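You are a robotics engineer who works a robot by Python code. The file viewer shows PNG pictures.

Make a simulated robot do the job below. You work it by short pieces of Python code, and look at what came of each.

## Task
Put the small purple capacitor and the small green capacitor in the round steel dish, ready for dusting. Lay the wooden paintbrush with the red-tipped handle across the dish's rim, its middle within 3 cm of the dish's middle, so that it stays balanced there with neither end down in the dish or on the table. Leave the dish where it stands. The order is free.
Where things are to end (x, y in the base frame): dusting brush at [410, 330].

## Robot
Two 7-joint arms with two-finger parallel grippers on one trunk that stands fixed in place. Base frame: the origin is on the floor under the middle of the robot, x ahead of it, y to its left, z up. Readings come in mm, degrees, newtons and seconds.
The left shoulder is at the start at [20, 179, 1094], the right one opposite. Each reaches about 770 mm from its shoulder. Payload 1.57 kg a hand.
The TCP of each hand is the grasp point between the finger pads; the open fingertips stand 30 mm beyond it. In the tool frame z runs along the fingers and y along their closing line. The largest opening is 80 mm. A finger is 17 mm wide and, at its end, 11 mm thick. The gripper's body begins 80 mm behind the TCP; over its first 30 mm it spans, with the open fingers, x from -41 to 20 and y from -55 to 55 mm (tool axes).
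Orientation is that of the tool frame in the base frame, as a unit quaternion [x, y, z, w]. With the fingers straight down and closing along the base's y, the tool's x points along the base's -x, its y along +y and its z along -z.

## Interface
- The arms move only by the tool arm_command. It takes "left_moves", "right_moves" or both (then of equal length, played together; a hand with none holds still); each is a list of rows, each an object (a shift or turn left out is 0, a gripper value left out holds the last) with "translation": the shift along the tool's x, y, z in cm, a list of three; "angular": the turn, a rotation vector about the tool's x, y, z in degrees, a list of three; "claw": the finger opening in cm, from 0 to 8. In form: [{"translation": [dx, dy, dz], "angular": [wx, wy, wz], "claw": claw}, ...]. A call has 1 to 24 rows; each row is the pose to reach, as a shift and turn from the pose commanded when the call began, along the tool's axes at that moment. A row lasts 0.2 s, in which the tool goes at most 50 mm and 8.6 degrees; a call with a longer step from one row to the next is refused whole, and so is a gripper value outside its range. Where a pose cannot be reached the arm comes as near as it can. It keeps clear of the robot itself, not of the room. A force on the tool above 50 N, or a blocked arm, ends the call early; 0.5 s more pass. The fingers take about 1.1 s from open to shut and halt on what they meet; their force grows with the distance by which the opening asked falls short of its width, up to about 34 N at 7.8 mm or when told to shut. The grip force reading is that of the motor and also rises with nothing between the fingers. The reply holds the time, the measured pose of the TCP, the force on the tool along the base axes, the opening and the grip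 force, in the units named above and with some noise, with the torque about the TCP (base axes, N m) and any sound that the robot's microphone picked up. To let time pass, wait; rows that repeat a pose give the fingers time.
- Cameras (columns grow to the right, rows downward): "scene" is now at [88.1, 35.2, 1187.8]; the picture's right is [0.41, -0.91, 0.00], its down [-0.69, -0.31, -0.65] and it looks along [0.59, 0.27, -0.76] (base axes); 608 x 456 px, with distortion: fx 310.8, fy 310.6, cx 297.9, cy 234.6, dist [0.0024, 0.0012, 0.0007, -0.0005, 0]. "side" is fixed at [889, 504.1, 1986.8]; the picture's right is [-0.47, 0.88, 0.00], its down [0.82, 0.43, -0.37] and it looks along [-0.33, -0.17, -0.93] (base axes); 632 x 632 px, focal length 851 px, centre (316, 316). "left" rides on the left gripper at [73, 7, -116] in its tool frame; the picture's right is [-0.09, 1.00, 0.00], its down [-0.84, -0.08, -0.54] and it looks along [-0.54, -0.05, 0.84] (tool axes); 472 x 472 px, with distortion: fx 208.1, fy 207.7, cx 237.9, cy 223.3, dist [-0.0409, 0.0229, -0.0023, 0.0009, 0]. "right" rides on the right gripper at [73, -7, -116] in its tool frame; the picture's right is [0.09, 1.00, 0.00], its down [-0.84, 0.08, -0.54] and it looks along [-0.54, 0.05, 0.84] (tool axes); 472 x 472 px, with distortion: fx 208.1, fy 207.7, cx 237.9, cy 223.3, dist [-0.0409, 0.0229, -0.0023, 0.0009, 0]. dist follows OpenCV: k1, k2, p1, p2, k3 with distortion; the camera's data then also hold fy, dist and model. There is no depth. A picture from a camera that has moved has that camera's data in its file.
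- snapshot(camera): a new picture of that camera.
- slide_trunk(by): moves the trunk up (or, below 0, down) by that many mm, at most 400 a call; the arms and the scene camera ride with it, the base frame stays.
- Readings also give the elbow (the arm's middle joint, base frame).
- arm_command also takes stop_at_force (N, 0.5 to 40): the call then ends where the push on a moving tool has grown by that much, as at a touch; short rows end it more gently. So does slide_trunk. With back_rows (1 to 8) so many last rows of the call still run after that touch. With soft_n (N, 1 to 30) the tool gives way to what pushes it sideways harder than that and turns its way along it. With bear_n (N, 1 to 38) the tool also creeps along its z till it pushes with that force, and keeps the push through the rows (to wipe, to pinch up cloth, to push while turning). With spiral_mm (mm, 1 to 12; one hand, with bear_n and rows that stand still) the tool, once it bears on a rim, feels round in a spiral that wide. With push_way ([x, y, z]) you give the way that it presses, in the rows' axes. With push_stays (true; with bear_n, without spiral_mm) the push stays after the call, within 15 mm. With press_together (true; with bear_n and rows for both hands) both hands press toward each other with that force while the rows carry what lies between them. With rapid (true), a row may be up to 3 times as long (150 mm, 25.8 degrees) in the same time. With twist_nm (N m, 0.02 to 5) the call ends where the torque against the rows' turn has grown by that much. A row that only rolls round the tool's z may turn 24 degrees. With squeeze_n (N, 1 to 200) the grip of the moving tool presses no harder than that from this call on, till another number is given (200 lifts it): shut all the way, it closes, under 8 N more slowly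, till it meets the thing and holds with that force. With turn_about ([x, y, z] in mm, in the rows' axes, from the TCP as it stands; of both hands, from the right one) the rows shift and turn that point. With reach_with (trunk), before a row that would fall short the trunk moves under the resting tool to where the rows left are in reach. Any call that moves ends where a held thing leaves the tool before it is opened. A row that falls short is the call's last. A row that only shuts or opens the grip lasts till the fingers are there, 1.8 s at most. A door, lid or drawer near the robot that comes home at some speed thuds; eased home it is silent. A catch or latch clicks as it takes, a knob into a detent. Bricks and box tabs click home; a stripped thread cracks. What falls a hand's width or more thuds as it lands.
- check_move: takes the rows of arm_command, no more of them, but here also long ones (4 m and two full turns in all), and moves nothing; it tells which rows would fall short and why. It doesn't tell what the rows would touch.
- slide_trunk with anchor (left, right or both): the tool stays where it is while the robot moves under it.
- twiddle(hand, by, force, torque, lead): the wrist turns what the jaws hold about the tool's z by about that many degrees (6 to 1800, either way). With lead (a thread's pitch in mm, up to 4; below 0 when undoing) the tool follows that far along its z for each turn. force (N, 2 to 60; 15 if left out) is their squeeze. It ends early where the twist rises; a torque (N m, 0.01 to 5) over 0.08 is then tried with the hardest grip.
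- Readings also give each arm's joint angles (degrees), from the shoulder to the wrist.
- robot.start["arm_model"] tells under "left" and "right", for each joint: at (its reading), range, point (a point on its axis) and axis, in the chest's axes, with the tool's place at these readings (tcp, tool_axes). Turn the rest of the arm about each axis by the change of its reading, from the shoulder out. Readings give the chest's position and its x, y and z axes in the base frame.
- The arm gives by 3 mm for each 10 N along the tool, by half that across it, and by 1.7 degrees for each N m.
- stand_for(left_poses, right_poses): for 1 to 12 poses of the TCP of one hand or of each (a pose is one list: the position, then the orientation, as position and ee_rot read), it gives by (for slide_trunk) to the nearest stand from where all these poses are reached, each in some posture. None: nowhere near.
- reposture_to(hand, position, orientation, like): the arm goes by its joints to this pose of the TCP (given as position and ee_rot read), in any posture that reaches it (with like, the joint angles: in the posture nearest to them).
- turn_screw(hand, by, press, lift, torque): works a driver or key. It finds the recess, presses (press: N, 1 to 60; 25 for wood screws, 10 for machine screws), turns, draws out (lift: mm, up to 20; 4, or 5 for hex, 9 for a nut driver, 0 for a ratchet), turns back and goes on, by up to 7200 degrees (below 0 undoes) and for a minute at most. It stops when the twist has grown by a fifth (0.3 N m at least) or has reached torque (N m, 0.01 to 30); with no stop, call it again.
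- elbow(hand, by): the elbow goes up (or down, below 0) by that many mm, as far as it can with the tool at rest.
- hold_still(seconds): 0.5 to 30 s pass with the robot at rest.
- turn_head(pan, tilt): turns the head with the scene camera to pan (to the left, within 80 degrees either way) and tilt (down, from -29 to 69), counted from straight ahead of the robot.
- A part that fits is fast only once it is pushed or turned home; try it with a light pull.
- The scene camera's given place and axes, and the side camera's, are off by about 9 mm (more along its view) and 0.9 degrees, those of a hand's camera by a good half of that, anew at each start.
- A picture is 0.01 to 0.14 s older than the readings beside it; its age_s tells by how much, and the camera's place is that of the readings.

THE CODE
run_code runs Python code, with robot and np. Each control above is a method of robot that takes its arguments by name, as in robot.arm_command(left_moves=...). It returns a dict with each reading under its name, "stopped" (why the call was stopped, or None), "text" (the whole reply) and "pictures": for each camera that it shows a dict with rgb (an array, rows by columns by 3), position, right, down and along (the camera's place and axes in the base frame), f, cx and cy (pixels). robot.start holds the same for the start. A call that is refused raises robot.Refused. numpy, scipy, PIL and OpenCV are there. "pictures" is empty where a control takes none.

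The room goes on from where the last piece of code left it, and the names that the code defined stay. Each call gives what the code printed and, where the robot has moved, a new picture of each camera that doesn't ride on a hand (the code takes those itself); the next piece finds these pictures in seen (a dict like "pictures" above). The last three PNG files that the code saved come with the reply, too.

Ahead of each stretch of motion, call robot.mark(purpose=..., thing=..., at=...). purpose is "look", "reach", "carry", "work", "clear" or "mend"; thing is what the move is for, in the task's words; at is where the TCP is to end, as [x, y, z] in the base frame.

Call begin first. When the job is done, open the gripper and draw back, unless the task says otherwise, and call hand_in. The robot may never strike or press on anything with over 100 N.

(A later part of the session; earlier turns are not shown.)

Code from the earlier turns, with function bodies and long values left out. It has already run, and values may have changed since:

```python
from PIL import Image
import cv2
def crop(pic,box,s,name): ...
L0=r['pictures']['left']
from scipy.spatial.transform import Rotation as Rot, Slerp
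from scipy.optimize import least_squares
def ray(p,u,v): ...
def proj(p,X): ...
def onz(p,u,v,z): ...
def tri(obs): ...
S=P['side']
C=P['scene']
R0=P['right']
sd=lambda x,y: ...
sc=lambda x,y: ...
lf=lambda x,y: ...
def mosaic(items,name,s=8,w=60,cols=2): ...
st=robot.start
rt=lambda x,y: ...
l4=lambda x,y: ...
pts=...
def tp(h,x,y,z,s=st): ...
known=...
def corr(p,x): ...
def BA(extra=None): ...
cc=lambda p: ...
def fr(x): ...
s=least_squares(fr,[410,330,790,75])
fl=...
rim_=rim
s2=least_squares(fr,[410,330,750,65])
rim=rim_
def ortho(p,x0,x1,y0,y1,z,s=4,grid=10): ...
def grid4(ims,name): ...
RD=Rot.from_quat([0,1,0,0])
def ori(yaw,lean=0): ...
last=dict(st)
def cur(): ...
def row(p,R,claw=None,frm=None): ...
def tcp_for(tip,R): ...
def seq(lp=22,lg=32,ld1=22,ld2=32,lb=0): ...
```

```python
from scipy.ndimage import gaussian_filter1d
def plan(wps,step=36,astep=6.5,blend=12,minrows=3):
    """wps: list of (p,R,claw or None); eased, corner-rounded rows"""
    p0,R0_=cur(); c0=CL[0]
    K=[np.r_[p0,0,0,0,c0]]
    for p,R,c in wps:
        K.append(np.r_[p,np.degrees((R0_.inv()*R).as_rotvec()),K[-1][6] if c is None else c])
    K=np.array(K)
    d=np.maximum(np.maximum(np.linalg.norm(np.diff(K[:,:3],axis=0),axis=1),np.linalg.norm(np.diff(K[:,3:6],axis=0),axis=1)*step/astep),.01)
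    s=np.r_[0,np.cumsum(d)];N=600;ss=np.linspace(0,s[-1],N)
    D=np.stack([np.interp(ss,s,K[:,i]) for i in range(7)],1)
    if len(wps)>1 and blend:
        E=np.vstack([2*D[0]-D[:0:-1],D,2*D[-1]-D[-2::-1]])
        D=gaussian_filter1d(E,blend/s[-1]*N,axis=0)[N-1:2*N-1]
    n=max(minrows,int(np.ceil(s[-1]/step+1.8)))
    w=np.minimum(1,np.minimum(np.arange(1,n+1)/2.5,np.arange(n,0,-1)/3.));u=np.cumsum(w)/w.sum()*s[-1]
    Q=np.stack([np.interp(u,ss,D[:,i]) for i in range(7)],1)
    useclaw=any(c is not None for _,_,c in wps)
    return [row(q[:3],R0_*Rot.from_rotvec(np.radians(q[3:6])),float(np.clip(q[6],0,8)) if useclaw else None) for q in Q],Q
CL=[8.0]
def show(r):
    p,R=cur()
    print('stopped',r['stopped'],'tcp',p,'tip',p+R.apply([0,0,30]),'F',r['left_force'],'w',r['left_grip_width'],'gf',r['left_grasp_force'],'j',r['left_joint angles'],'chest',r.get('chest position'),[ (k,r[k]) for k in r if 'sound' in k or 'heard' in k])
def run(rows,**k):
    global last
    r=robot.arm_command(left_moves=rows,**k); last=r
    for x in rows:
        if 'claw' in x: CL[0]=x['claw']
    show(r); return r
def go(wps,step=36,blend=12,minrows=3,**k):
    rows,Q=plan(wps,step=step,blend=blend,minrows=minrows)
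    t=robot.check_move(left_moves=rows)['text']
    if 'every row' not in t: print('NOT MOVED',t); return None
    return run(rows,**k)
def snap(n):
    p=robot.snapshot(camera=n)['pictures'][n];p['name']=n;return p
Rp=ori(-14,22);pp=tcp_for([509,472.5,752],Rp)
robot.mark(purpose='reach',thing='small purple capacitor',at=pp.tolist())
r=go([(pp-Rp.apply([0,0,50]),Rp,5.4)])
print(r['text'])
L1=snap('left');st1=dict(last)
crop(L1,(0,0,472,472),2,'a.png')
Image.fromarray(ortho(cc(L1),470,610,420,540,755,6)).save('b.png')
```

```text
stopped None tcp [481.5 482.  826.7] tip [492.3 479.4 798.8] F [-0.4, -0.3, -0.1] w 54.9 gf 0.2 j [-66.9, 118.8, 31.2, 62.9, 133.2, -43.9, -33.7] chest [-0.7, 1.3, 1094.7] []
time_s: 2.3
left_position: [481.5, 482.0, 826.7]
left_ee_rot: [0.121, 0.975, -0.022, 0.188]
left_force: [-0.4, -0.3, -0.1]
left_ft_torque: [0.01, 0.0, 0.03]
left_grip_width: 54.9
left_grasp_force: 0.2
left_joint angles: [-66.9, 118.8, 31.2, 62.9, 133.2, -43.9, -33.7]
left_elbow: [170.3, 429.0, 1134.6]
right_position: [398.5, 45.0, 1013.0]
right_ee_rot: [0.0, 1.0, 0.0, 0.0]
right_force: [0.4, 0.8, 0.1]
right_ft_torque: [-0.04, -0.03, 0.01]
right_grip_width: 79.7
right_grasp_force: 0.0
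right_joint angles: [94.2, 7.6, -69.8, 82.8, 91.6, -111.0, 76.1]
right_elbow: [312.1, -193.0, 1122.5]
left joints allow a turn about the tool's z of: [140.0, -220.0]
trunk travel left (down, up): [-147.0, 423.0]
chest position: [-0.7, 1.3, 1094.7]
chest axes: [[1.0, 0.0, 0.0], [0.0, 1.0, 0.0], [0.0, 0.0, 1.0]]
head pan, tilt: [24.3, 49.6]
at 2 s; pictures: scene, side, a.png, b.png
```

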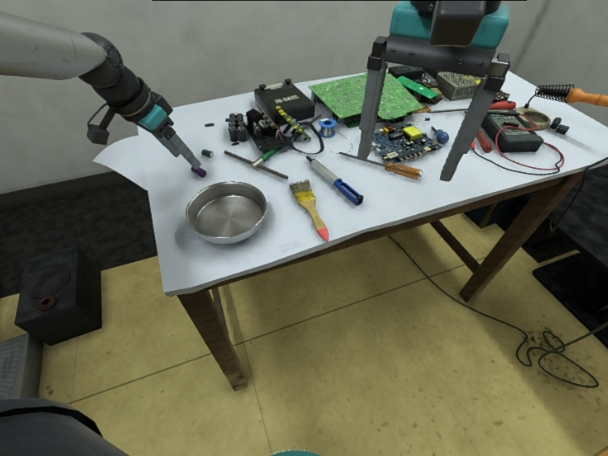

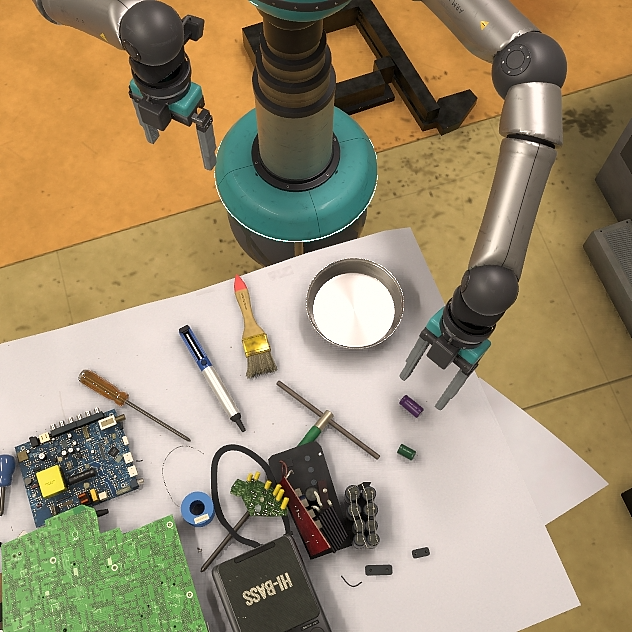

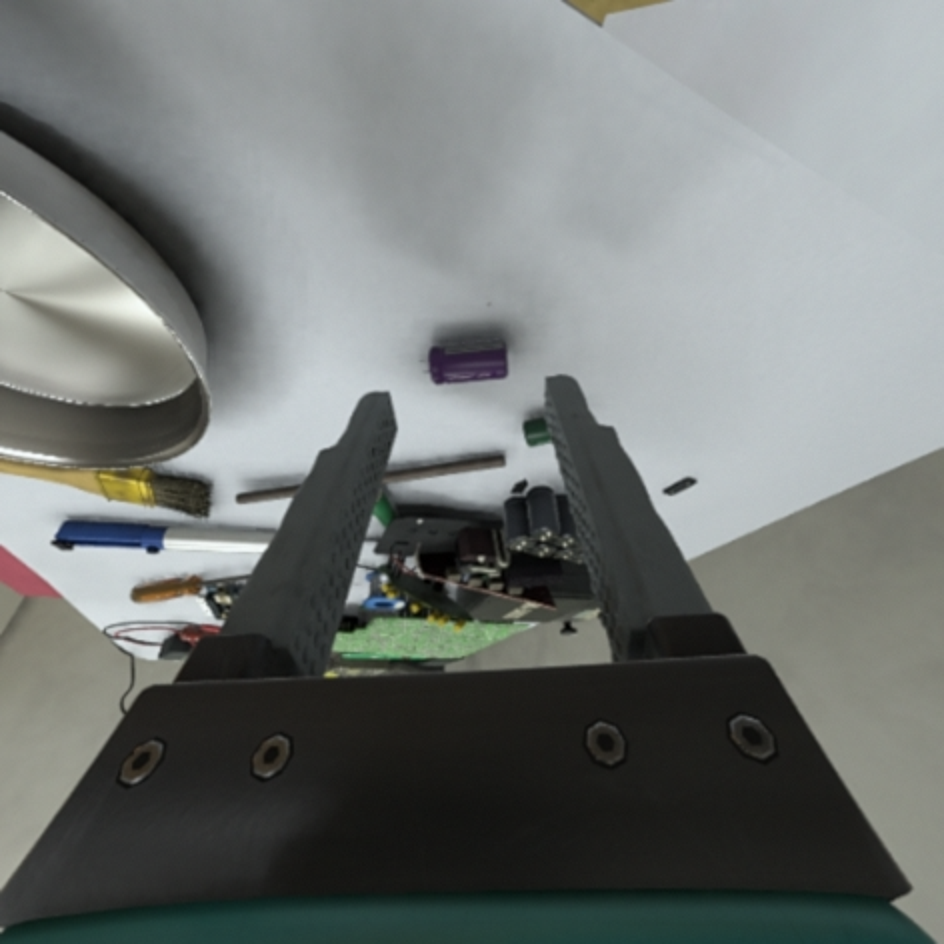

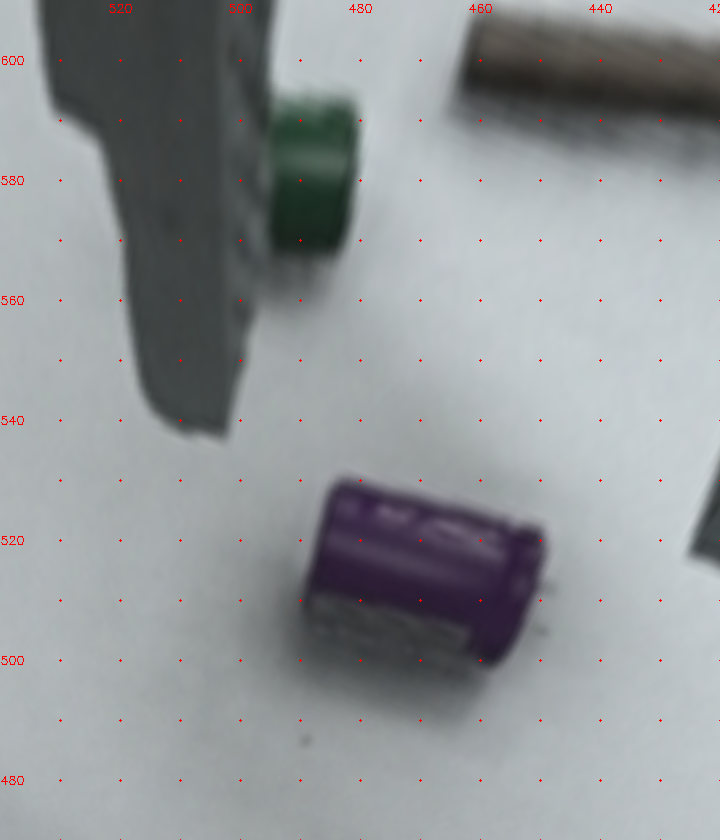

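```python
l1=lambda x,y:(L1,(x+.5)/2-.5,(y+.5)/2-.5)
def ob(p,X): return (p,*proj(cc(p),X)[0])
pts['purple'].append(l1(469,363.5))
pts['rodA'].append(l1(237,499));pts['rodB'].append(l1(505,460.5));pts['blk'].append(l1(680,486));pts['dishfloor'].append(l1(3,291))
pts['speck']=[ob(S,[490.5,489.7,755]),l1(489,304)]
pts['corner']=[pts['corner'][0]]+pts['corner'][2:]
S1=seen['side'];S1['name']='side'
print(proj(cc(S),[tp('left',-8.5,-27.4,30,st1),tp('left',-8.5,27.4,30,st1)]))
print(proj(cc(L1),[tp('left',x,y,30,st1) for y in(-27.4,27.4) for x in (8.5,-8.5)]))
mosaic([(S1,410,385),(S1,440,400),(L1,200,200),(L1,265,195)],'a.png')
CX,XX=BA()
```

```text
[[405.  381.6]
 [434.5 406. ]]
[[198.3 191.2]
 [202.7 211.5]
 [274.6 184.2]
 [274.7 205.4]]
side [0.33, -1.96, 8.66, 0.03, 0.37, -0.0]
scene [2.01, -4.64, -6.83, 0.3, -0.29, -0.07]
left [1.78, -3.03, 9.39, -0.99, -0.13, 0.39]
right [5.82, -5.44, -2.15, -0.1, 0.44, -0.11]
purple [509.2 472.  761.8] [1.1 0.7 1.2]
green [574.1 495.4 760.7] [1.4 1.1 1.7]
dishfloor [412.5 328.4 763.6] [0.8 0.9 1.1]
redtip [442.  136.1 756. ] [1.  0.9 1.7]
rodA [568.8 279.7 762.3] [1.1 0.9 1.3]
rodB [599.6 463.3 758. ] [1.3 0.8 1.4]
blk [692.1 574.1 754.9] [1.6 1.  1.5]
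corner [235.1 343.5 749.1] [1.  1.  2.1]
pumptip [657.3 271.  760.9] [1.3 1.2 2. ]
sdtip [705.7 209.3 760. ] [1.4 1.3 2.1]
speck [489.2 488.7 752.2] [1.2 0.7 1.6]
[ 0.3 -0.3  1.   0.5 -0.4 -0.3 -0.2  0.5  0.1 -0.   0.6 -0.3  0.  -0.4
 -0.4  0.2  0.9  0.1 -0.1 -0.7 -0.   0.5  0.3 -0.1 -0.9  0.1  0.4  0.1
 -0.8  0.7  0.1 -0.9  0.5  0.4  0.1  0.   0.2 -0.1 -0.2  0.7  0.2  0.1
 -0.  -0.4  0.2 -0.  -0.3 -0.  -0.1  0.5 -0.4 -0.2  0.3  0.3  0.  -1.5
 -0.7 -0.6 -0.1 -0.  -0.   0.2 -0.1  0.  -0.4 -0.1  0.1  0.1  0.  -0.8
  0.  -0.  -0.4  0.1 -0.   0.4  0.6 -0.3 -0.1 -0.3 -0.1 -0.1 -0.   0.4
 -0.1  0.8  0.  -0.6 -0.2  0.  -0.2 -0.1  0.3  0.1 -0.  -0.1 -0.1 -0.1
 -0.1  0.6 -0.2  0.2  0.1 -0.3  0.1  0.   0.1  0.3 -0.   0.4 -0.4 -0.1
  0.1  0.7  1.2  1.   0.  -0.3 -0.1 -0.1  0.1 -0. ]
at 2 s; pictures: a.png
```

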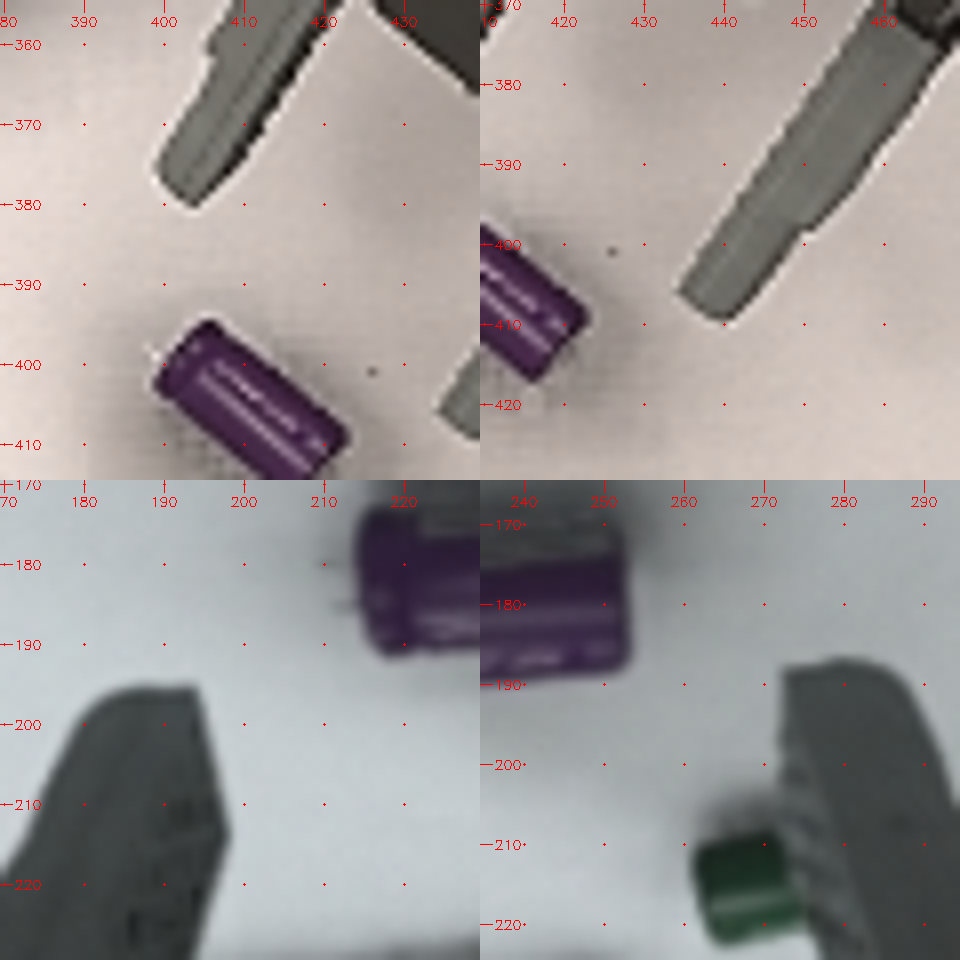

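```python
def intool(p,s,h='left'):
    R=Rot.from_quat(s[h+'_ee_rot']).inv()
    return R.apply(p['position']-np.array(s[h+'_position'])),np.round(R.apply([p['right'],p['down'],p['along']]),4).tolist()
print(intool(L0,st));print(intool(L1,st1));print(intool(R0,st,'right'))
for i in range(3):
    r=robot.snapshot(camera='left');print(r['text'] if i==0 else '', r['pictures']['left']['position'], r.get('left_position'))
print('cmd',pp-Rp.apply([0,0,50]),Rp.as_quat().round(4).tolist())
```

```text
(array([  73.6,    8.2, -115.3]), [[-0.0912, 0.9958, 0.0008], [-0.8378, -0.0763, -0.5406], [-0.5383, -0.05, 0.8413]])
(array([  71.9,    5.6, -117. ]), [[-0.0925, 0.9957, -0.0001], [-0.838, -0.0779, -0.54], [-0.5378, -0.0499, 0.8415]])
(array([  73.5,   -7. , -115. ]), [[0.0928, 0.9957, -0.0001], [-0.8376, 0.0781, -0.5407], [-0.5384, 0.0503, 0.8413]])
taken [375.9 514.1 908.6] None
 [375.9 514.1 908.6] None
 [375.9 514.1 908.6] None
cmd [479.9 479.8 826.2] [0.1196, 0.9743, -0.0233, 0.1894]
at 2 s; pictures: none, as the robot has not moved
```

```python
def tpc(p,s,x,y,z,h='left'):
    R=Rot.from_quat(s[h+'_ee_rot']); return p['position']+R.apply(np.array([x,y,z])-[73,7 if h=='left' else -7,-116])
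known=[(L0,tpc(L0,st,8.5,-40,30),177.5,196.5,1),(L0,tpc(L0,st,-8.5,-40,30),182.5,215.5,1),(L0,tpc(L0,st,8.5,40,30),289.7,186.3,1),(L0,tpc(L0,st,-8.5,40,30),288.7,206.5,1),
(L1,tpc(L1,st1,8.5,-27.5,30),194,195.3,1),(L1,tpc(L1,st1,-8.5,-27.5,30),198.3,214,1),(L1,tpc(L1,st1,8.5,27.5,30),272.3,187.8,1),
(R0,tpc(R0,st,8.5,-40,30,'right'),177.3,195,1),(R0,tpc(R0,st,-8.5,-40,30,'right'),178,214.5,1),(R0,tpc(R0,st,8.5,40,30,'right'),281.2,204.3,1),(R0,tpc(R0,st,-8.5,40,30,'right'),277.3,222,1)]+known[8:]+[
(S1,tp('left',-8.5,-27.5,30,st1),403.7,380.6,1),(S1,tp('left',-8.5,27.5,30,st1),434.2,406,1)]
CX,XX=BA()
rim+= [l1(209,410),l1(120,465),l1(190,452),l1(100,262),l1(170,335),l1(10,198)]
s=least_squares(fr,[410,330,790,75],loss='soft_l1');print('rim',s.x,s.fun)
rim_=rim;rim=fl+[l1(100,405),l1(10,385),l1(180,393)]
s2=least_squares(fr,[410,330,750,65],loss='soft_l1');print('floor',s2.x,s2.fun);rim=rim_
grid4([ortho(cc(p),485,610,430,540,XX['purple'][2],4) for p in (S,C,L0,L1)],'b.png')
```

```text
side [0.08, -3.16, 5.85, -0.06, 0.4, -0.01]
scene [2.33, -4.77, -6.88, 0.25, -0.34, -0.05]
left [3.11, -4.18, 9.79, -1.07, -0.17, 0.39]
right [5.78, -6.57, -1.67, -0.18, 0.47, -0.06]
purple [509.5 473.1 760.7] [0.9 0.6 1.1]
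green [574.6 496.6 759.6] [1.2 1.  1.6]
dishfloor [412.7 329.2 762.4] [0.7 0.9 1. ]
redtip [442.2 136.5 754.8] [1.  0.9 1.7]
rodA [569.3 280.3 761.2] [1.  0.9 1.3]
rodB [600.2 464.4 756.9] [1.1 0.8 1.3]
blk [693.  575.4 753.8] [1.3 1.  1.4]
corner [234.9 344.4 747.5] [1.  1.  2.1]
pumptip [658.1 271.7 759.8] [1.2 1.1 1.9]
sdtip [706.6 209.7 758.9] [1.3 1.2 2.1]
speck [489.5 489.9 751.2] [1.  0.7 1.5]
[ 0.1 -0.3  0.8  0.5 -0.4 -0.3 -0.2  0.5  0.5 -0.5  1.   0.9 -0.9 -0.1
  0.1 -0.   0.6 -0.3  0.  -0.4 -0.4  0.1  0.4 -0.1 -0.8 -0.9  0.   0.3
  0.3 -0.2 -1.  -0.1  0.6  0.1 -0.7  0.7  0.1 -1.   0.5  0.3  1.2  0.7
  0.2 -0.2  0.   0.1  0.2 -0.1 -0.2  0.8  0.2  0.1 -0.1 -0.4  0.2 -0.
 -0.3  0.  -0.1  0.5 -0.4 -0.3  0.3  0.4 -0.  -1.3 -0.7 -0.5 -0.1 -0.1
  0.   0.2 -0.2  0.2 -0.5 -0.1  0.1  0.3  0.  -0.8 -0.  -0.  -0.5  0.2
 -0.   0.5  0.6 -0.4 -0.2 -0.3 -0.2 -0.1 -0.   0.4 -0.1  0.8  0.1 -0.7
 -0.3 -0.  -0.2 -0.2  0.3  0.1 -0.1 -0.2  0.1 -0.1 -0.1  0.9 -0.3  0.1
  0.1 -0.3  0.2  0.   0.1  0.3 -0.   0.3 -0.3 -0.1  0.2  0.7  1.2  1.
  0.  -0.4 -0.1 -0.1  0.1 -0. ]
rim [411.5 328.4 791.2  74. ] [-0.1  0.9  0.1  0.7  0.4 -0.   0.1  0.  -0.  -0.3  0.8  0.2  0.4 -0.4
  0.6  0.3 -2.1  1.2 -6.1 -1.9  0.   2.3 -1.5 -1.5  0.4 -0.6  2.6 -0.2
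 -1.6 -0. ]
floor [412.1 328.6 762.7  63.3] [-0.9  0.3 -1.   0.9  0.9  0.6 -0.2 -0.1 -0.5 -0.3 -2.4  0.8  7.   0.1
 -1.1  0.2]
at 2 s; pictures: b.png
```

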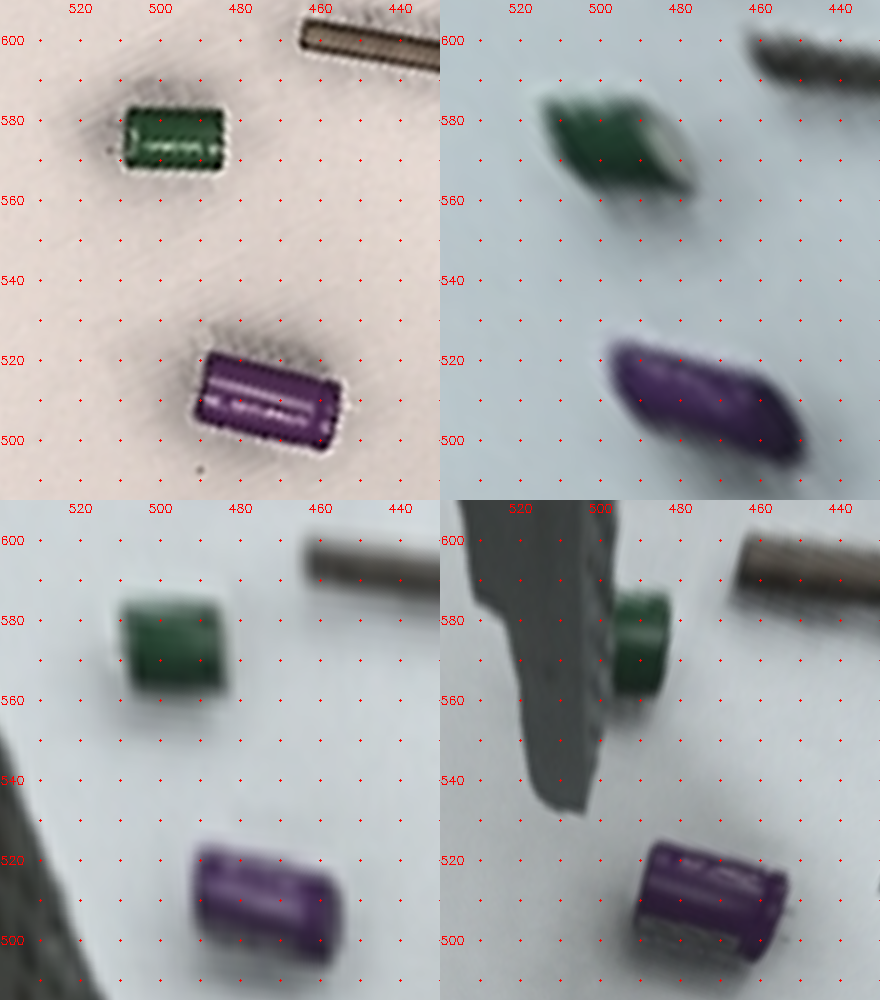

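```python
pp=tcp_for([510.8,472.5,757.2],Rp)
robot.mark(purpose='reach',thing='small purple capacitor',at=pp.tolist())
rows,Q=plan([(pp,Rp,None)],step=22)
rows.append(dict(rows[-1],claw=0))
r=run(rows,squeeze_n=10)
L2=snap('left');st2=dict(last)
crop(L2,(120,100,360,340),4,'a.png')
S2=snap('side');crop(S2,(360,340,480,480),6,'b.png')
```

```text
stopped None tcp [488.  478.8 805.7] tip [498.9 476.  777.9] F [-0.1, 0.4, -0.5] w 54.9 gf 0.0 j [-66.5, 129.2, 11.4, 59.5, 164.0, -37.2, -50.0] chest [1.5, -0.3, 1093.1] []
at 3 s; pictures: scene, side, a.png, b.png
```

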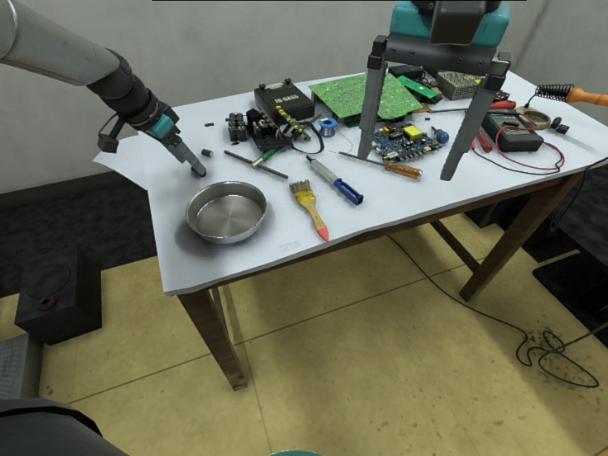

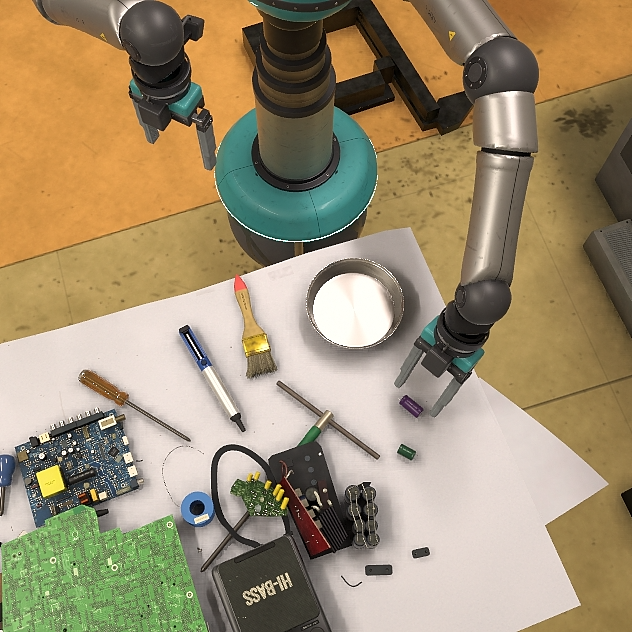

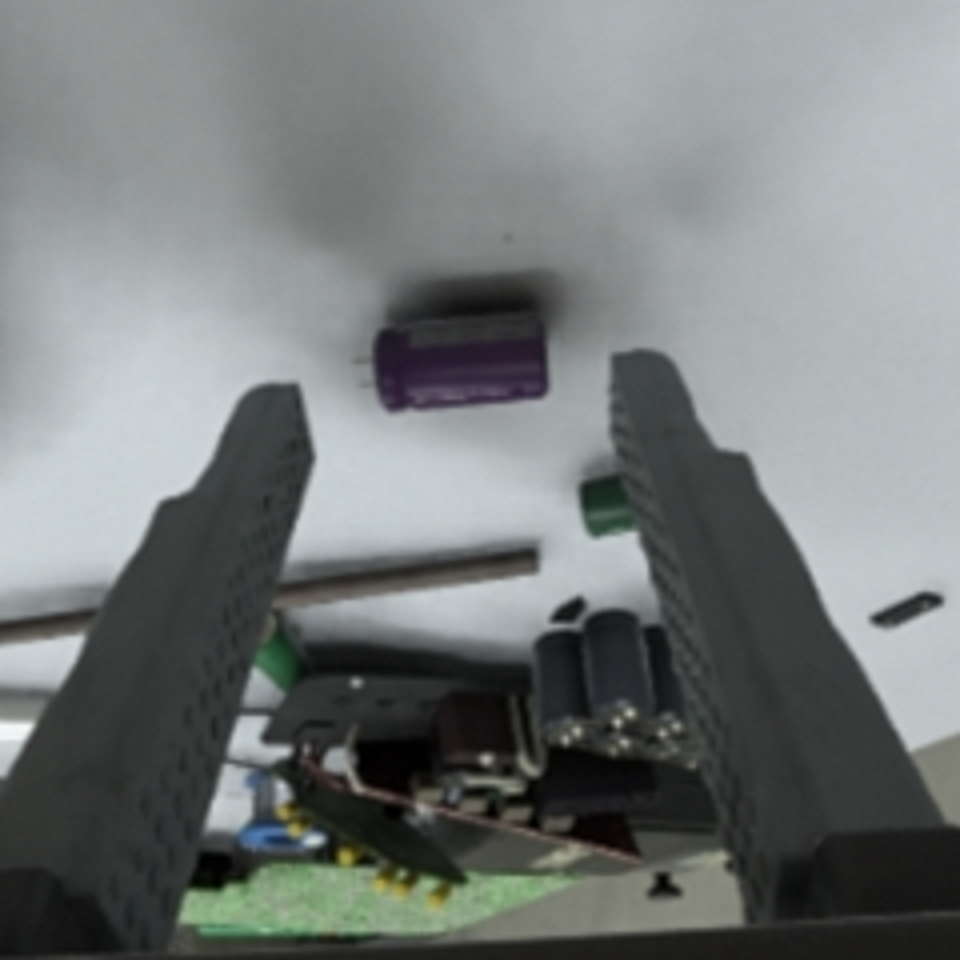

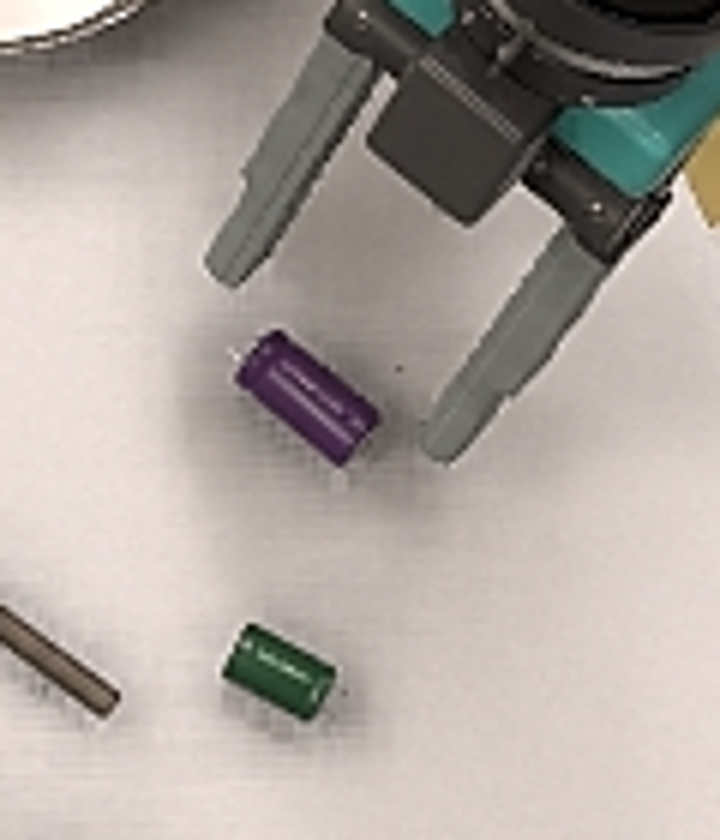

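```python
print(r['text'])
AM=robot.start['arm_model']['left']
def fk(q,chest=np.array([-0.7,1.3,1094.5])):
    R=Rot.identity();t=np.zeros(3);pts_=[]
    for i in range(7):
        a=np.array(AM['axis'][i]);a/=np.linalg.norm(a);p=np.array(AM['point'][i])
        pts_.append(R.apply(p)+t+chest)
        Ri=Rot.from_rotvec(a*np.radians(q[i]-AM['at'][i]))
        t=t+R.apply(p-Ri.apply(p));R=R*Ri
    return R.apply(AM['tcp'])+t+chest,R*Rot.from_matrix(np.array(AM['tool_axes']).T),pts_
lo,hi=np.array(AM['range']).T
def ik(p,R,q0,ez=None,chest=np.array([-0.7,1.3,1094.5])):
    def f(q):
        a,b,c=fk(q,chest)
        return np.r_[a-p,np.degrees((b*R.inv()).as_rotvec())*3,(q-q0)*0.002,0 if ez is None else (c[3][2]-ez)*.3]
    s=least_squares(f,q0);return s.x,np.abs(s.fun[:6]).max()
qn=np.array(last['left_joint angles']);print(fk(qn)[0],fk(qn)[2][3])
for nm,p,R in [('now',*cur()),('purple',pp,Rp),('purple30',tcp_for([510.8,472.5,758],ori(-14,30)),ori(-14,30)),('green',tcp_for([575,496.5,758.5],ori(0,32)),ori(0,32))]:
    q=qn.copy()
    for ez in range(1170,930,-20):
        q,e=ik(p,R,q,ez);print(nm,ez,q,round(e,1),fk(q)[2][3],'OK' if np.all((q>lo)&(q<hi)) else '')
for l in (22,26,30,34):
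    R=ori(-14,l);print(l,robot.check_move(left_moves=[row(tcp_for([510.8,472.5,758],R),R)])['text'])
```

```text
time_s: 3.3
left_position: [488.0, 478.8, 805.7]
left_ee_rot: [0.121, 0.974, -0.024, 0.19]
left_force: [-0.1, 0.4, -0.5]
left_ft_torque: [-0.04, 0.02, -0.02]
left_grip_width: 54.9
left_grasp_force: 0.0
left_joint angles: [-66.5, 129.2, 11.4, 59.5, 164.0, -37.2, -50.0]
left_elbow: [203.5, 399.2, 1146.6]
left hand out of reach, approached as far as the arm can: row 2 (row 2: joint 1, 5 at its end (1 is at the shoulder); short by 4.0 mm and 0.0 degrees)
right_position: [398.6, 44.9, 1012.9]
right_ee_rot: [0.0, 1.0, 0.0, 0.0]
right_force: [-0.2, -0.3, -1.2]
right_ft_torque: [0.02, -0.03, 0.01]
right_grip_width: 79.7
right_grasp_force: 0.1
right_joint angles: [94.3, 7.6, -69.8, 82.7, 91.7, -111.1, 76.1]
right_elbow: [312.7, -189.2, 1121.8]
left joints allow a turn about the tool's z of: [120.0, -220.0]
trunk travel left (down, up): [-147.0, 423.0]
chest position: [1.5, -0.3, 1093.1]
chest axes: [[1.0, 0.0, -0.0001], [0.0, 1.0, 0.0001], [0.0001, -0.0001, 1.0]]
head pan, tilt: [24.3, 49.6]
[487.9 480.5 808. ] [ 203.1  402.6 1144.2]
now 1170 [-66.5 143.4 -14.5  61.  209.4 -37.5 -75.1] 0.7 [ 240.8  359.7 1160.8] 
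now 1150 [-65.9 132.7   4.6  60.  175.1 -35.8 -56. ] 0.0 [ 212.4  393.1 1150. ] 
now 1130 [-69.6 123.7  24.4  60.  146.3 -39.1 -40.5] 0.0 [ 188.9  416.2 1130. ] 
now 1110 [-76.6 118.3  42.3  60.  128.8 -43.9 -32.7] 0.0 [ 174.6  427.9 1110. ] 
now 1090 [-86.4 114.8  61.3  60.  115.8 -49.  -28.3] 0.0 [ 164.6  434.4 1090. ] 
now 1070 [-98.4 113.2  81.6  60.  105.1 -54.1 -25.8] 0.0 [ 157.5  437.2 1070. ] 
now 1050 [-110.8  113.3  102.    60.    95.8  -59.3  -24.7] 0.0 [ 152.9  436.9 1050. ] 
now 1030 [-121.9  115.1  121.    60.    87.   -64.6  -24.5] 0.0 [ 150.6  433.9 1030. ] 
now 1010 [-130.5  118.3  137.8   60.    78.4  -69.9  -25.3] 0.0 [ 150.6  427.9 1010. ] 
now 990 [-136.5  122.7  152.7   60.    69.4  -75.4  -26.9] 0.0 [153.3 418.6 990. ] 
now 970 [-140.1  128.3  166.5   60.    59.4  -81.3  -29.8] 0.0 [159.5 405.1 970. ] 
now 950 [-141.3  135.7  181.1   60.    46.5  -87.7  -34.6] 0.0 [171.5 384.3 950. ] 
purple 1170 [-71.4 143.8 -11.3  57.5 209.3 -36.1 -73.7] 2.2 [ 247.7  357.  1142.3] 
purple 1150 [-72.4 143.6 -10.7  55.8 208.7 -37.4 -73. ] 1.0 [ 248.   357.6 1138. ] 
purple 1130 [-72.8 136.1   4.6  54.2 183.5 -36.4 -59.9] 0.0 [ 229.5  380.8 1130. ] 
purple 1110 [-77.5 126.1  29.8  54.2 148.  -39.2 -42. ] 0.0 [ 203.1  407.6 1110. ] 
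purple 1090 [-85.4 120.9  50.3  54.2 128.3 -44.1 -33.9] 0.0 [ 188.4  419.2 1090. ] 
purple 1070 [-95.4 118.1  70.7  54.2 113.9 -49.3 -29.5] 0.0 [ 178.4  424.8 1070. ] 
purple 1050 [-106.5  117.3   91.2   54.2  102.1  -54.7  -27.3] 0.0 [ 171.5  426.4 1050. ] 
purple 1030 [-117.2  118.2  111.    54.2   91.5  -60.1  -26.5] 0.0 [ 167.2  424.5 1030. ] 
purple 1010 [-126.1  120.8  129.3   54.2   81.4  -65.6  -26.9] 0.0 [ 165.5  419.4 1010. ] 
purple 990 [-132.8  124.8  146.    54.2   71.1  -71.2  -28.4] 0.0 [166.7 410.6 990. ] 
purple 970 [-137.2  130.2  161.9   54.2   59.7  -77.1  -31.2] 0.0 [171.4 397.2 970. ] 
purple 950 [-139.   137.8  179.    54.2   45.   -83.7  -36.4] 0.0 [182.4 375.7 950. ] 
purple30 1170 [-69.5 141.4 -13.1  63.6 228.  -32.6 -93.3] 1.7 [ 238.4  367.1 1147.1] 
purple30 1150 [-70.3 141.2 -12.6  62.2 227.1 -33.6 -92.4] 0.5 [ 238.6  367.9 1143.6] 
purple30 1130 [ -76.6  153.1  -32.3   61.6  257.2  -46.4 -102.2] 0.0 [ 270.7  325.9 1130. ] 
purple30 1110 [ -82.4  159.7  -45.1   61.6  272.6  -55.5 -103.2] 0.0 [ 285.8  300.2 1110. ] 
purple30 1090 [ -87.5  163.8  -54.8   61.6  283.   -62.3 -102.1] 0.0 [ 293.   283.8 1090. ] 
purple30 1070 [ -92.5  166.7  -63.4   61.6  291.7  -68.  -100.2] 0.0 [ 296.   272.2 1070. ] 
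purple30 1050 [-97.3 168.7 -71.4  61.6 299.7 -73.  -97.6] 0.0 [ 296.1  264.1 1050. ] 
purple30 1030 [-102.2  169.9  -79.3   61.6  307.4  -77.5  -94.6] 0.0 [ 293.7  258.9 1030. ] 
purple30 1010 [-107.1  170.5  -87.1   61.6  315.3  -81.5  -91. ] 0.0 [ 288.9  256.5 1010. ] 
purple30 990 [-112.2  170.4  -95.2   61.6  323.5  -85.   -86.9] 0.0 [281.6 257.  990. ] 
purple30 970 [-117.6  169.5 -103.8   61.6  332.5  -88.1  -81.9] 0.0 [271.6 260.6 970. ] 
purple30 950 [-123.5  167.6 -113.4   61.6  342.9  -90.6  -75.9] 0.0 [257.9 268.6 950. ] 
green 1170 [-79.  144.5  -6.4  47.9 219.1 -28.  -66.8] 6.0 [ 255.4  352.4 1111.8] 
green 1150 [-80.1 144.3  -5.8  46.  218.  -29.2 -65.6] 4.7 [ 255.4  352.8 1107. ] 
green 1130 [-81.4 144.1  -5.   43.8 216.7 -30.6 -64.2] 3.3 [ 255.3  353.3 1101.6] 
green 1110 [-82.9 143.9  -4.2  41.2 215.4 -32.2 -62.7] 1.9 [ 255.1  353.7 1095.4] 
green 1090 [-84.7 143.7  -3.1  38.1 213.9 -34.2 -61.1] 0.3 [ 254.8  354.  1088. ] 
green 1070 [-90.7 155.8 -41.3  37.4 263.2 -46.6 -72.1] 0.0 [ 276.9  317.  1070. ] 
green 1050 [-96.7 160.2 -61.1  37.4 284.6 -54.3 -71.4] 0.0 [ 281.6  302.3 1050. ] 
green 1030 [-102.6  162.3  -77.7   37.4  301.4  -60.2  -68.4] 0.0 [ 280.6  295.2 1030. ] 
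green 1010 [-108.7  162.8  -93.9   37.4  317.2  -65.1  -63.9] 0.0 [ 275.5  293.8 1010. ] 
green 990 [-115.2  161.3 -111.8   37.4  334.4  -69.   -57.7] 0.0 [265.7 298.6 990. ] 
green 970 [-123.3  156.2 -137.3   37.4  359.2  -71.2  -47.5] 0.0 [246.9 315.8 970. ] 
green 950 [-129.2  150.3 -158.    39.9  379.4  -70.4  -38.6] 1.2 [227.8 334.1 958.4] 
22 left hand would fall short: row 1 (row 1: joint 1, 5 at its end (1 is at the shoulder); short by 22.0 mm and 0.0 degrees; another posture of the arm reaches the last pose; with reach_with the robot looks for a place from which the rows are in reach)
26 left hand would fall short: row 1 (row 1: joint 1, 5 at its end (1 is at the shoulder); short by 21.0 mm and 3.0 degrees; another posture of the arm reaches the last pose; with reach_with the robot looks for a place from which the rows are in reach)
30 left hand would fall short: row 1 (row 1: joint 1, 5 at its end (1 is at the shoulder); short by 19.0 mm and 6.0 degrees; another posture of the arm reaches the last pose; with reach_with the robot looks for a place from which the rows are in reach)
34 left hand would fall short: row 1 (row 1: joint 1, 5 at its end (1 is at the shoulder); short by 18.0 mm and 9.0 degrees; another posture of the arm reaches the last pose; with reach_with the robot looks for a place from which the rows are in reach)
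at 3 s; pictures: scene, side
```

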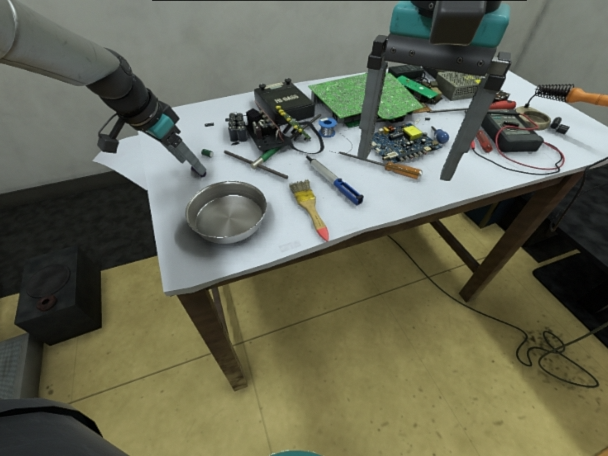

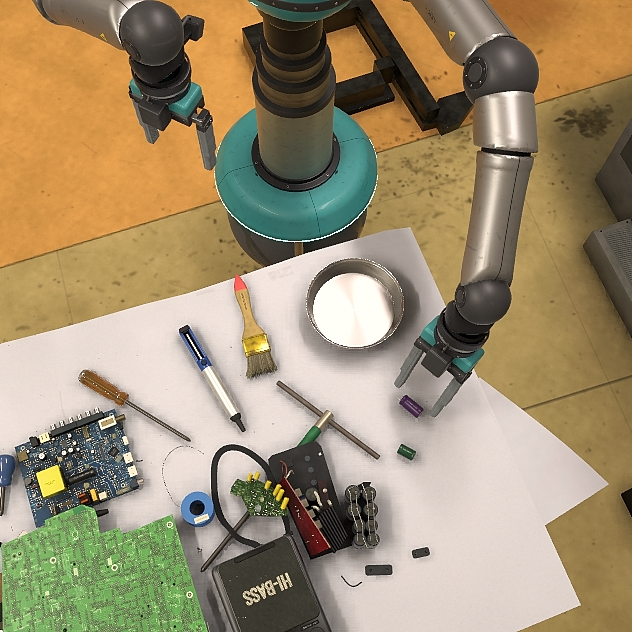

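```python
def margin_ik(p,R,q0,dz):
    ch=np.array([-0.7,1.3,1094.5+dz])
    def f(q):
        a,b,c=fk(q,ch);m=np.minimum(q-lo,hi-q)
        return np.r_[(a-p)*3,np.degrees((b*R.inv()).as_rotvec())*10,np.exp(-np.clip(m,-15,200)/10)*.5]
    s=least_squares(f,q0);q=s.x
    return q,round(float(np.abs(s.fun[:6]).max()),1),round(float(np.minimum(q-lo,hi-q).min()),1)
T=lambda tip,y,l:(tcp_for(tip,ori(y,l)),ori(y,l))
cases={'now':cur(),'purple':(pp,Rp),'purple up':T([495,465,825],-14,22),'dish up':T([405,340,825],-14,22),'dish':T([405,340,768],-14,22),'green':T([575,496.5,758.5],0,32),'green up':T([545,490,820],0,32),'brush0':T([532,221,754],42,0),'brush15':T([532,221,754],42,15),'brush0up':T([532,221,815],42,0),'place0':T([440,355,815],42,0)}
for dz in (-50,-90,-130):
    for k,(p,R) in cases.items():print(dz,k,*margin_ik(p,R,qn,dz))
qb=np.array([60,50,-70,60,120,-50,-30.])
for dz in (-50,):
    for k,(p,R) in cases.items():print('B',dz,k,*margin_ik(p,R,qb,dz))
```

```text
-50 now [-58.  124.8  16.5  63.3 147.1 -42.8 -38.8] 0.0 8.0
-50 purple [-64.5 127.9  17.4  58.8 153.2 -41.3 -42.1] 0.0 1.5
-50 purple up [-48.4 122.6  17.6  68.6 136.6 -48.2 -29.9] 0.0 17.6
-50 dish up [-22.1 103.6  14.1 115.   91.6 -55.8  17. ] 0.0 29.0
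-50 dish [-31.9 109.3   9.2 113.9  87.6 -40.7  20.9] 0.0 30.1
-50 green [-75.9 132.8  22.3  45.3 163.9 -33.6 -37. ] 0.0 -9.9
-50 green up [-54.9 125.5  17.1  64.1 142.8 -33.6 -21.5] 0.0 11.1
-50 brush0 [-68.8 166.6  16.1  58.3 155.9 -56.1  49.5] 0.0 -19.6
-50 brush15 [-60.2 173.8   8.3  78.3 144.  -35.3  68.3] 0.0 -26.8
-50 brush0up [-62.2 164.1  20.7  59.5 151.1 -63.4  51.9] 0.0 -17.1
-50 place0 [-50.8 130.8  28.2  83.6 120.4 -65.9  56. ] 0.0 15.2
-90 now [-51.9 123.6  17.9  64.2 141.1 -48.5 -34.5] 0.0 14.1
-90 purple [-57.8 126.6  18.   60.6 146.8 -46.  -37.4] 0.0 8.2
-90 purple up [-44.2 121.5  21.3  67.8 131.8 -55.2 -26.9] 0.0 21.8
-90 dish up [-18.2 102.8  18.5 114.3  95.3 -63.7  15.4] 0.0 29.7
-90 dish [-24.5 104.8  12.4 114.9  90.3 -51.8  17.8] 0.0 29.1
-90 green [-68.6 131.6  21.6  48.4 157.  -36.6 -31.8] 0.0 -2.6
-90 green up [-49.7 124.6  19.1  64.1 136.8 -39.7 -17.5] 0.0 16.3
-90 brush0 [-64.3 164.9  19.1  59.5 152.6 -60.7  51.2] 0.0 -17.9
-90 brush15 [-55.2 171.2  11.6  79.5 141.3 -40.7  68.8] 0.0 -24.2
-90 brush0up [-68.6 151.9  54.6  58.3 119.4 -80.2  63.8] 0.0 -4.9
-90 place0 [-47.9 129.1  33.   82.6 118.8 -73.6  56.6] 0.0 17.9
-130 now [-47.3 122.7  20.8  63.6 136.2 -54.9 -31.4] 0.0 18.7
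-130 purple [-52.5 125.6  20.1  60.8 141.5 -51.8 -33.9] 0.0 13.5
-130 purple up [-41.8 121.2  26.2  65.6 128.3 -62.5 -25.2] 0.0 24.2
-130 dish up [-15.4 104.2  22.5 112.4  99.9 -69.4  14.1] 0.0 31.6
-130 dish [-19.6 102.8  16.6 114.7  93.6 -60.6  16. ] 0.0 29.3
-130 green [-62.7 130.9  22.   49.5 151.2 -40.9 -27.7] 0.0 3.3
-130 green up [-46.1 124.   23.   62.6 132.  -46.6 -15. ] 0.0 19.9
-130 brush0 [-69.5 152.3  51.7  59.1 120.8 -76.7  63.6] 0.0 -5.3
-130 brush15 [-50.9 168.6  15.2  79.5 138.9 -46.8  68.8] 0.0 -21.6
-130 brush0up [-67.3 151.9  60.7  55.4 116.5 -87.2  63.5] 0.0 -4.9
-130 place0 [-46.  128.4  38.1  80.5 118.  -81.   56.5] 0.0 18.6
B -50 now [ 82.3  69.1 -88.   63.3  98.2 -63.5 -22.4] 0.0 51.5
B -50 purple [ 78.6  65.6 -86.1  58.8  98.1 -61.6 -23.7] 0.0 53.4
B -50 purple up [ 92.7  71.1 -93.3  68.6  97.6 -68.6 -17.7] 0.0 46.4
B -50 dish up [ 88.9  85.7 -88.3 115.   84.1 -69.5  16.4] 0.0 29.0
B -50 dish [ 69.9  84.7 -79.5 113.9  77.9 -60.9  17.6] 0.0 30.1
B -50 green [ 72.6  57.2 -75.7  45.3  92.1 -52.1 -16.1] 0.0 43.3
B -50 green up [ 81.9  68.3 -82.   64.1  90.  -57.1  -5.3] 0.0 57.9
B -50 brush0 [  91.8   31.6 -105.8   58.3   99.3  -78.1   67.6] 0.0 36.9
B -50 brush15 [  91.6   36.4 -104.5   78.3   78.7  -75.7   86.9] 0.0 39.3
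B -50 brush0up [ 100.6   31.6 -110.1   59.5  105.2  -82.4   67.3] 0.0 32.6
B -50 place0 [ 105.8   61.2 -110.9   83.6   98.3  -83.9   62.6] 0.0 31.1
at 3 s; pictures: none, as the robot has not moved
```

```python
robot.mark(purpose='reach',thing='small purple capacitor',at=pp.tolist())
r=robot.slide_trunk(by=-70,anchor='left');last=r;show(r)
rows,Q=plan([(pp,Rp,None)],step=22)
rows.append(dict(rows[-1],claw=0))
t=robot.check_move(left_moves=rows)['text'];print(t)
if 'every row' in t:
    r=run(rows,squeeze_n=10);print(r['text'])
L3=snap('left');st3=dict(last)
crop(L3,(120,100,360,340),4,'a.png')
S3=snap('side');crop(S3,(360,340,480,480),6,'b.png')
```

```text
stopped None tcp [487.5 478.6 805.6] tip [498.3 475.7 777.8] F [0.6, -0.5, -0.7] w 54.9 gf 0.0 j [-52.8, 130.5, 4.4, 63.4, 161.3, -43.0, -45.7] chest [-0.2, -0.2, 1023.9] []
every row is in reach
stopped None tcp [502.5 474.9 785.5] tip [513.5 472.5 757.7] F [-0.2, -0.5, -0.3] w 34.5 gf 6.9 j [-59.6, 130.4, 11.0, 59.8, 158.1, -41.9, -43.2] chest [-0.2, -0.2, 1023.9] []
time_s: 7.6
left_position: [502.5, 474.9, 785.5]
left_ee_rot: [0.117, 0.975, -0.018, 0.19]
left_force: [-0.2, -0.5, -0.3]
left_ft_torque: [0.0, 0.0, 0.0]
left_grip_width: 34.5
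left_grasp_force: 6.9
left_joint angles: [-59.6, 130.4, 11.0, 59.8, 158.1, -41.9, -43.2]
left_elbow: [202.0, 395.2, 1098.8]
right_position: [399.3, 44.2, 941.2]
right_ee_rot: [0.0, 1.0, 0.0, 0.0]
right_force: [-0.4, 1.0, 0.6]
right_ft_torque: [0.01, 0.01, 0.04]
right_grip_width: 79.7
right_grasp_force: 0.0
right_joint angles: [94.3, 7.7, -70.0, 82.7, 91.7, -111.0, 76.0]
right_elbow: [309.7, -193.9, 1054.2]
left joints allow a turn about the tool's z of: [140.0, -210.0]
trunk travel left (down, up): [-77.0, 493.0]
chest position: [-0.2, -0.2, 1023.9]
chest axes: [[1.0, 0.0, 0.0], [0.0, 1.0, 0.0], [0.0, 0.0, 1.0]]
head pan, tilt: [24.3, 49.6]
at 8 s; pictures: scene, side, a.png, b.png
```

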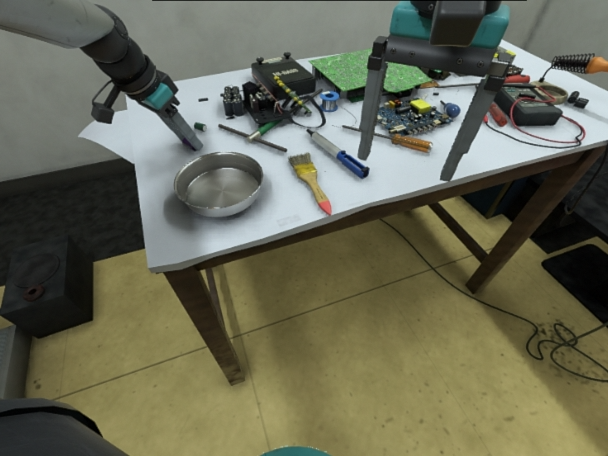

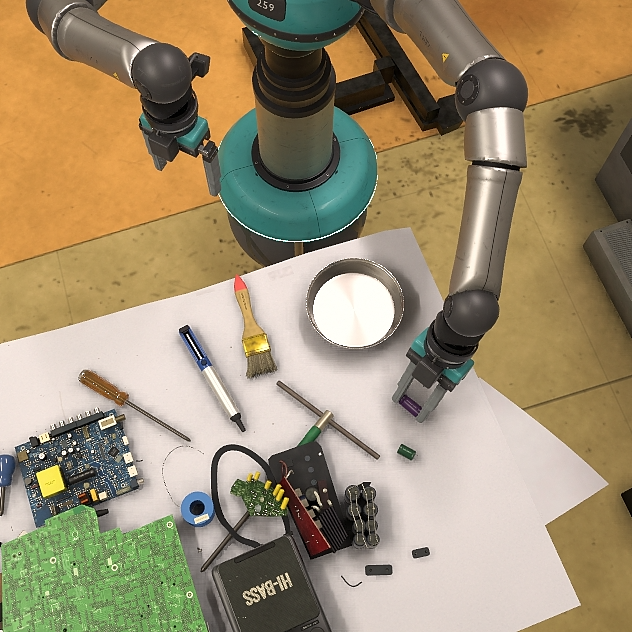

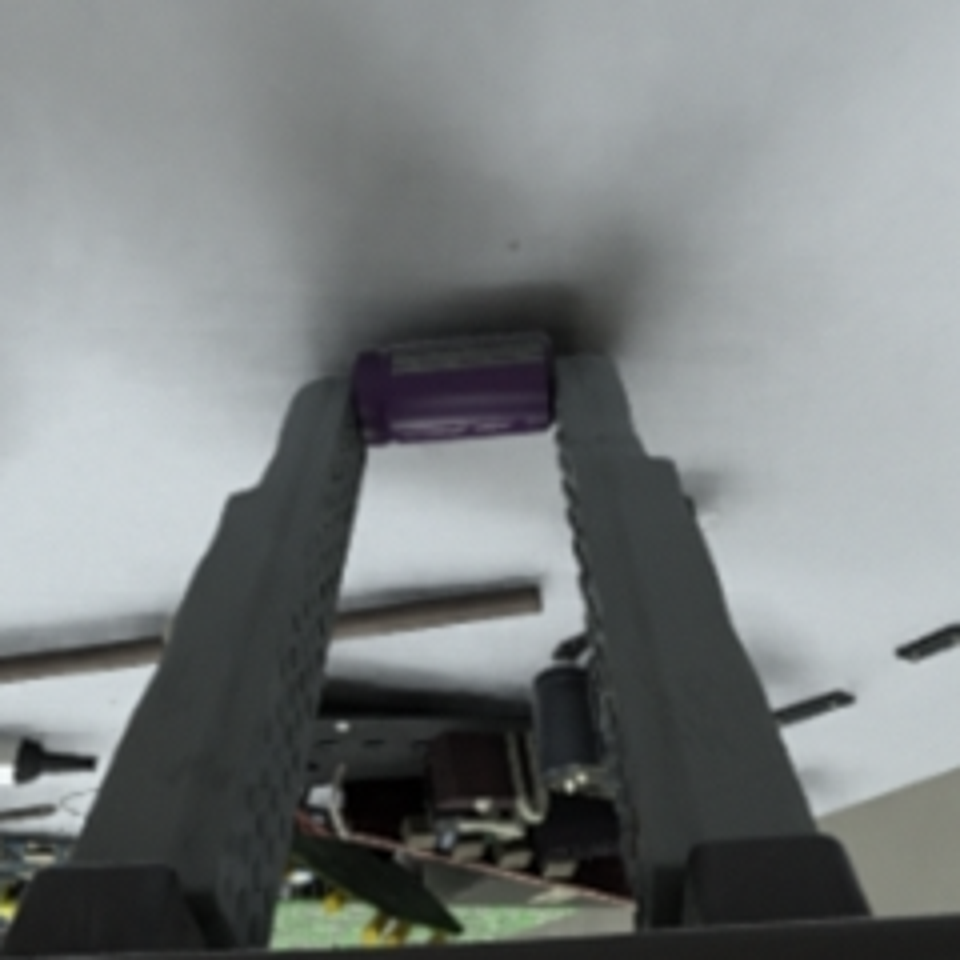

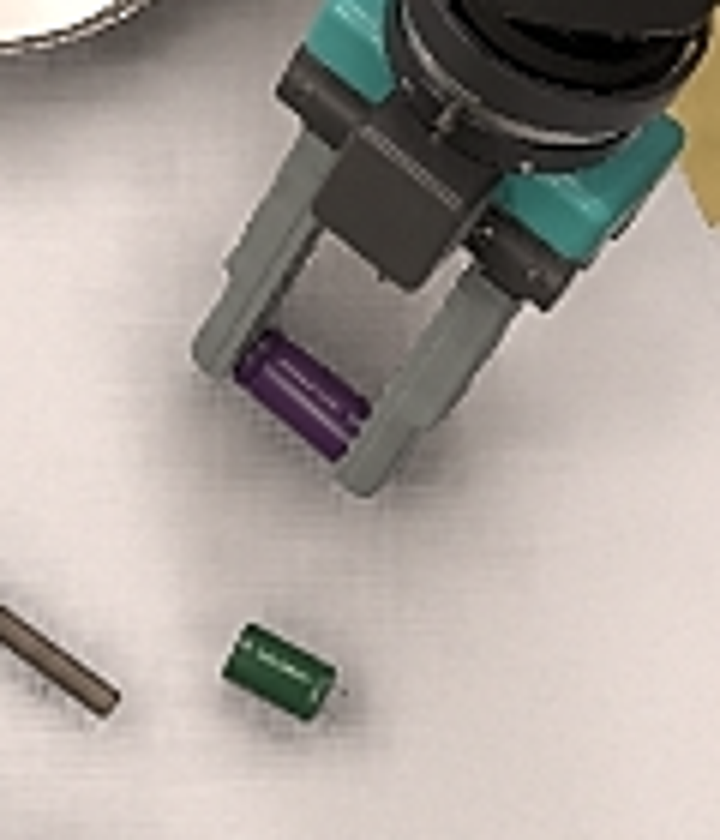

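```python
p0,_=cur()
pd1=tcp_for([399,335,768],Rp)
robot.mark(purpose='carry',thing='small purple capacitor',at=pd1.tolist())
r=go([(p0+[-12,-8,66],Rp,None),(pd1+[4,6,54],Rp,None),(pd1+[0,0,6],Rp,None)],blend=14)
if r is not None and 'out of reach' not in r['text'] and r['stopped'] is None:
    r=go([(pd1+[0,0,-9],Rp,None)],minrows=8,stop_at_force=2.5);print(r['text'])
L4=snap('left');st4=dict(last)
crop(L4,(0,0,472,472),2,'a.png')
S4=snap('side');crop(S4,(290,240,430,380),6,'b.png')
```

```text
stopped stopped in row 7 (left hand): the held thing left the tool; the commanded pose is now the measured one tcp [418.  377.3 850.4] tip [429.  374.3 822.6] F [0.0, 0.0, 0.4] w 17.5 gf 0.1 j [-20.4, 128.8, -6.8, 104.1, 128.8, -33.7, -9.3] chest [0.2, -0.7, 1024.4] []
at 10 s; pictures: scene, side, a.png, b.png
```

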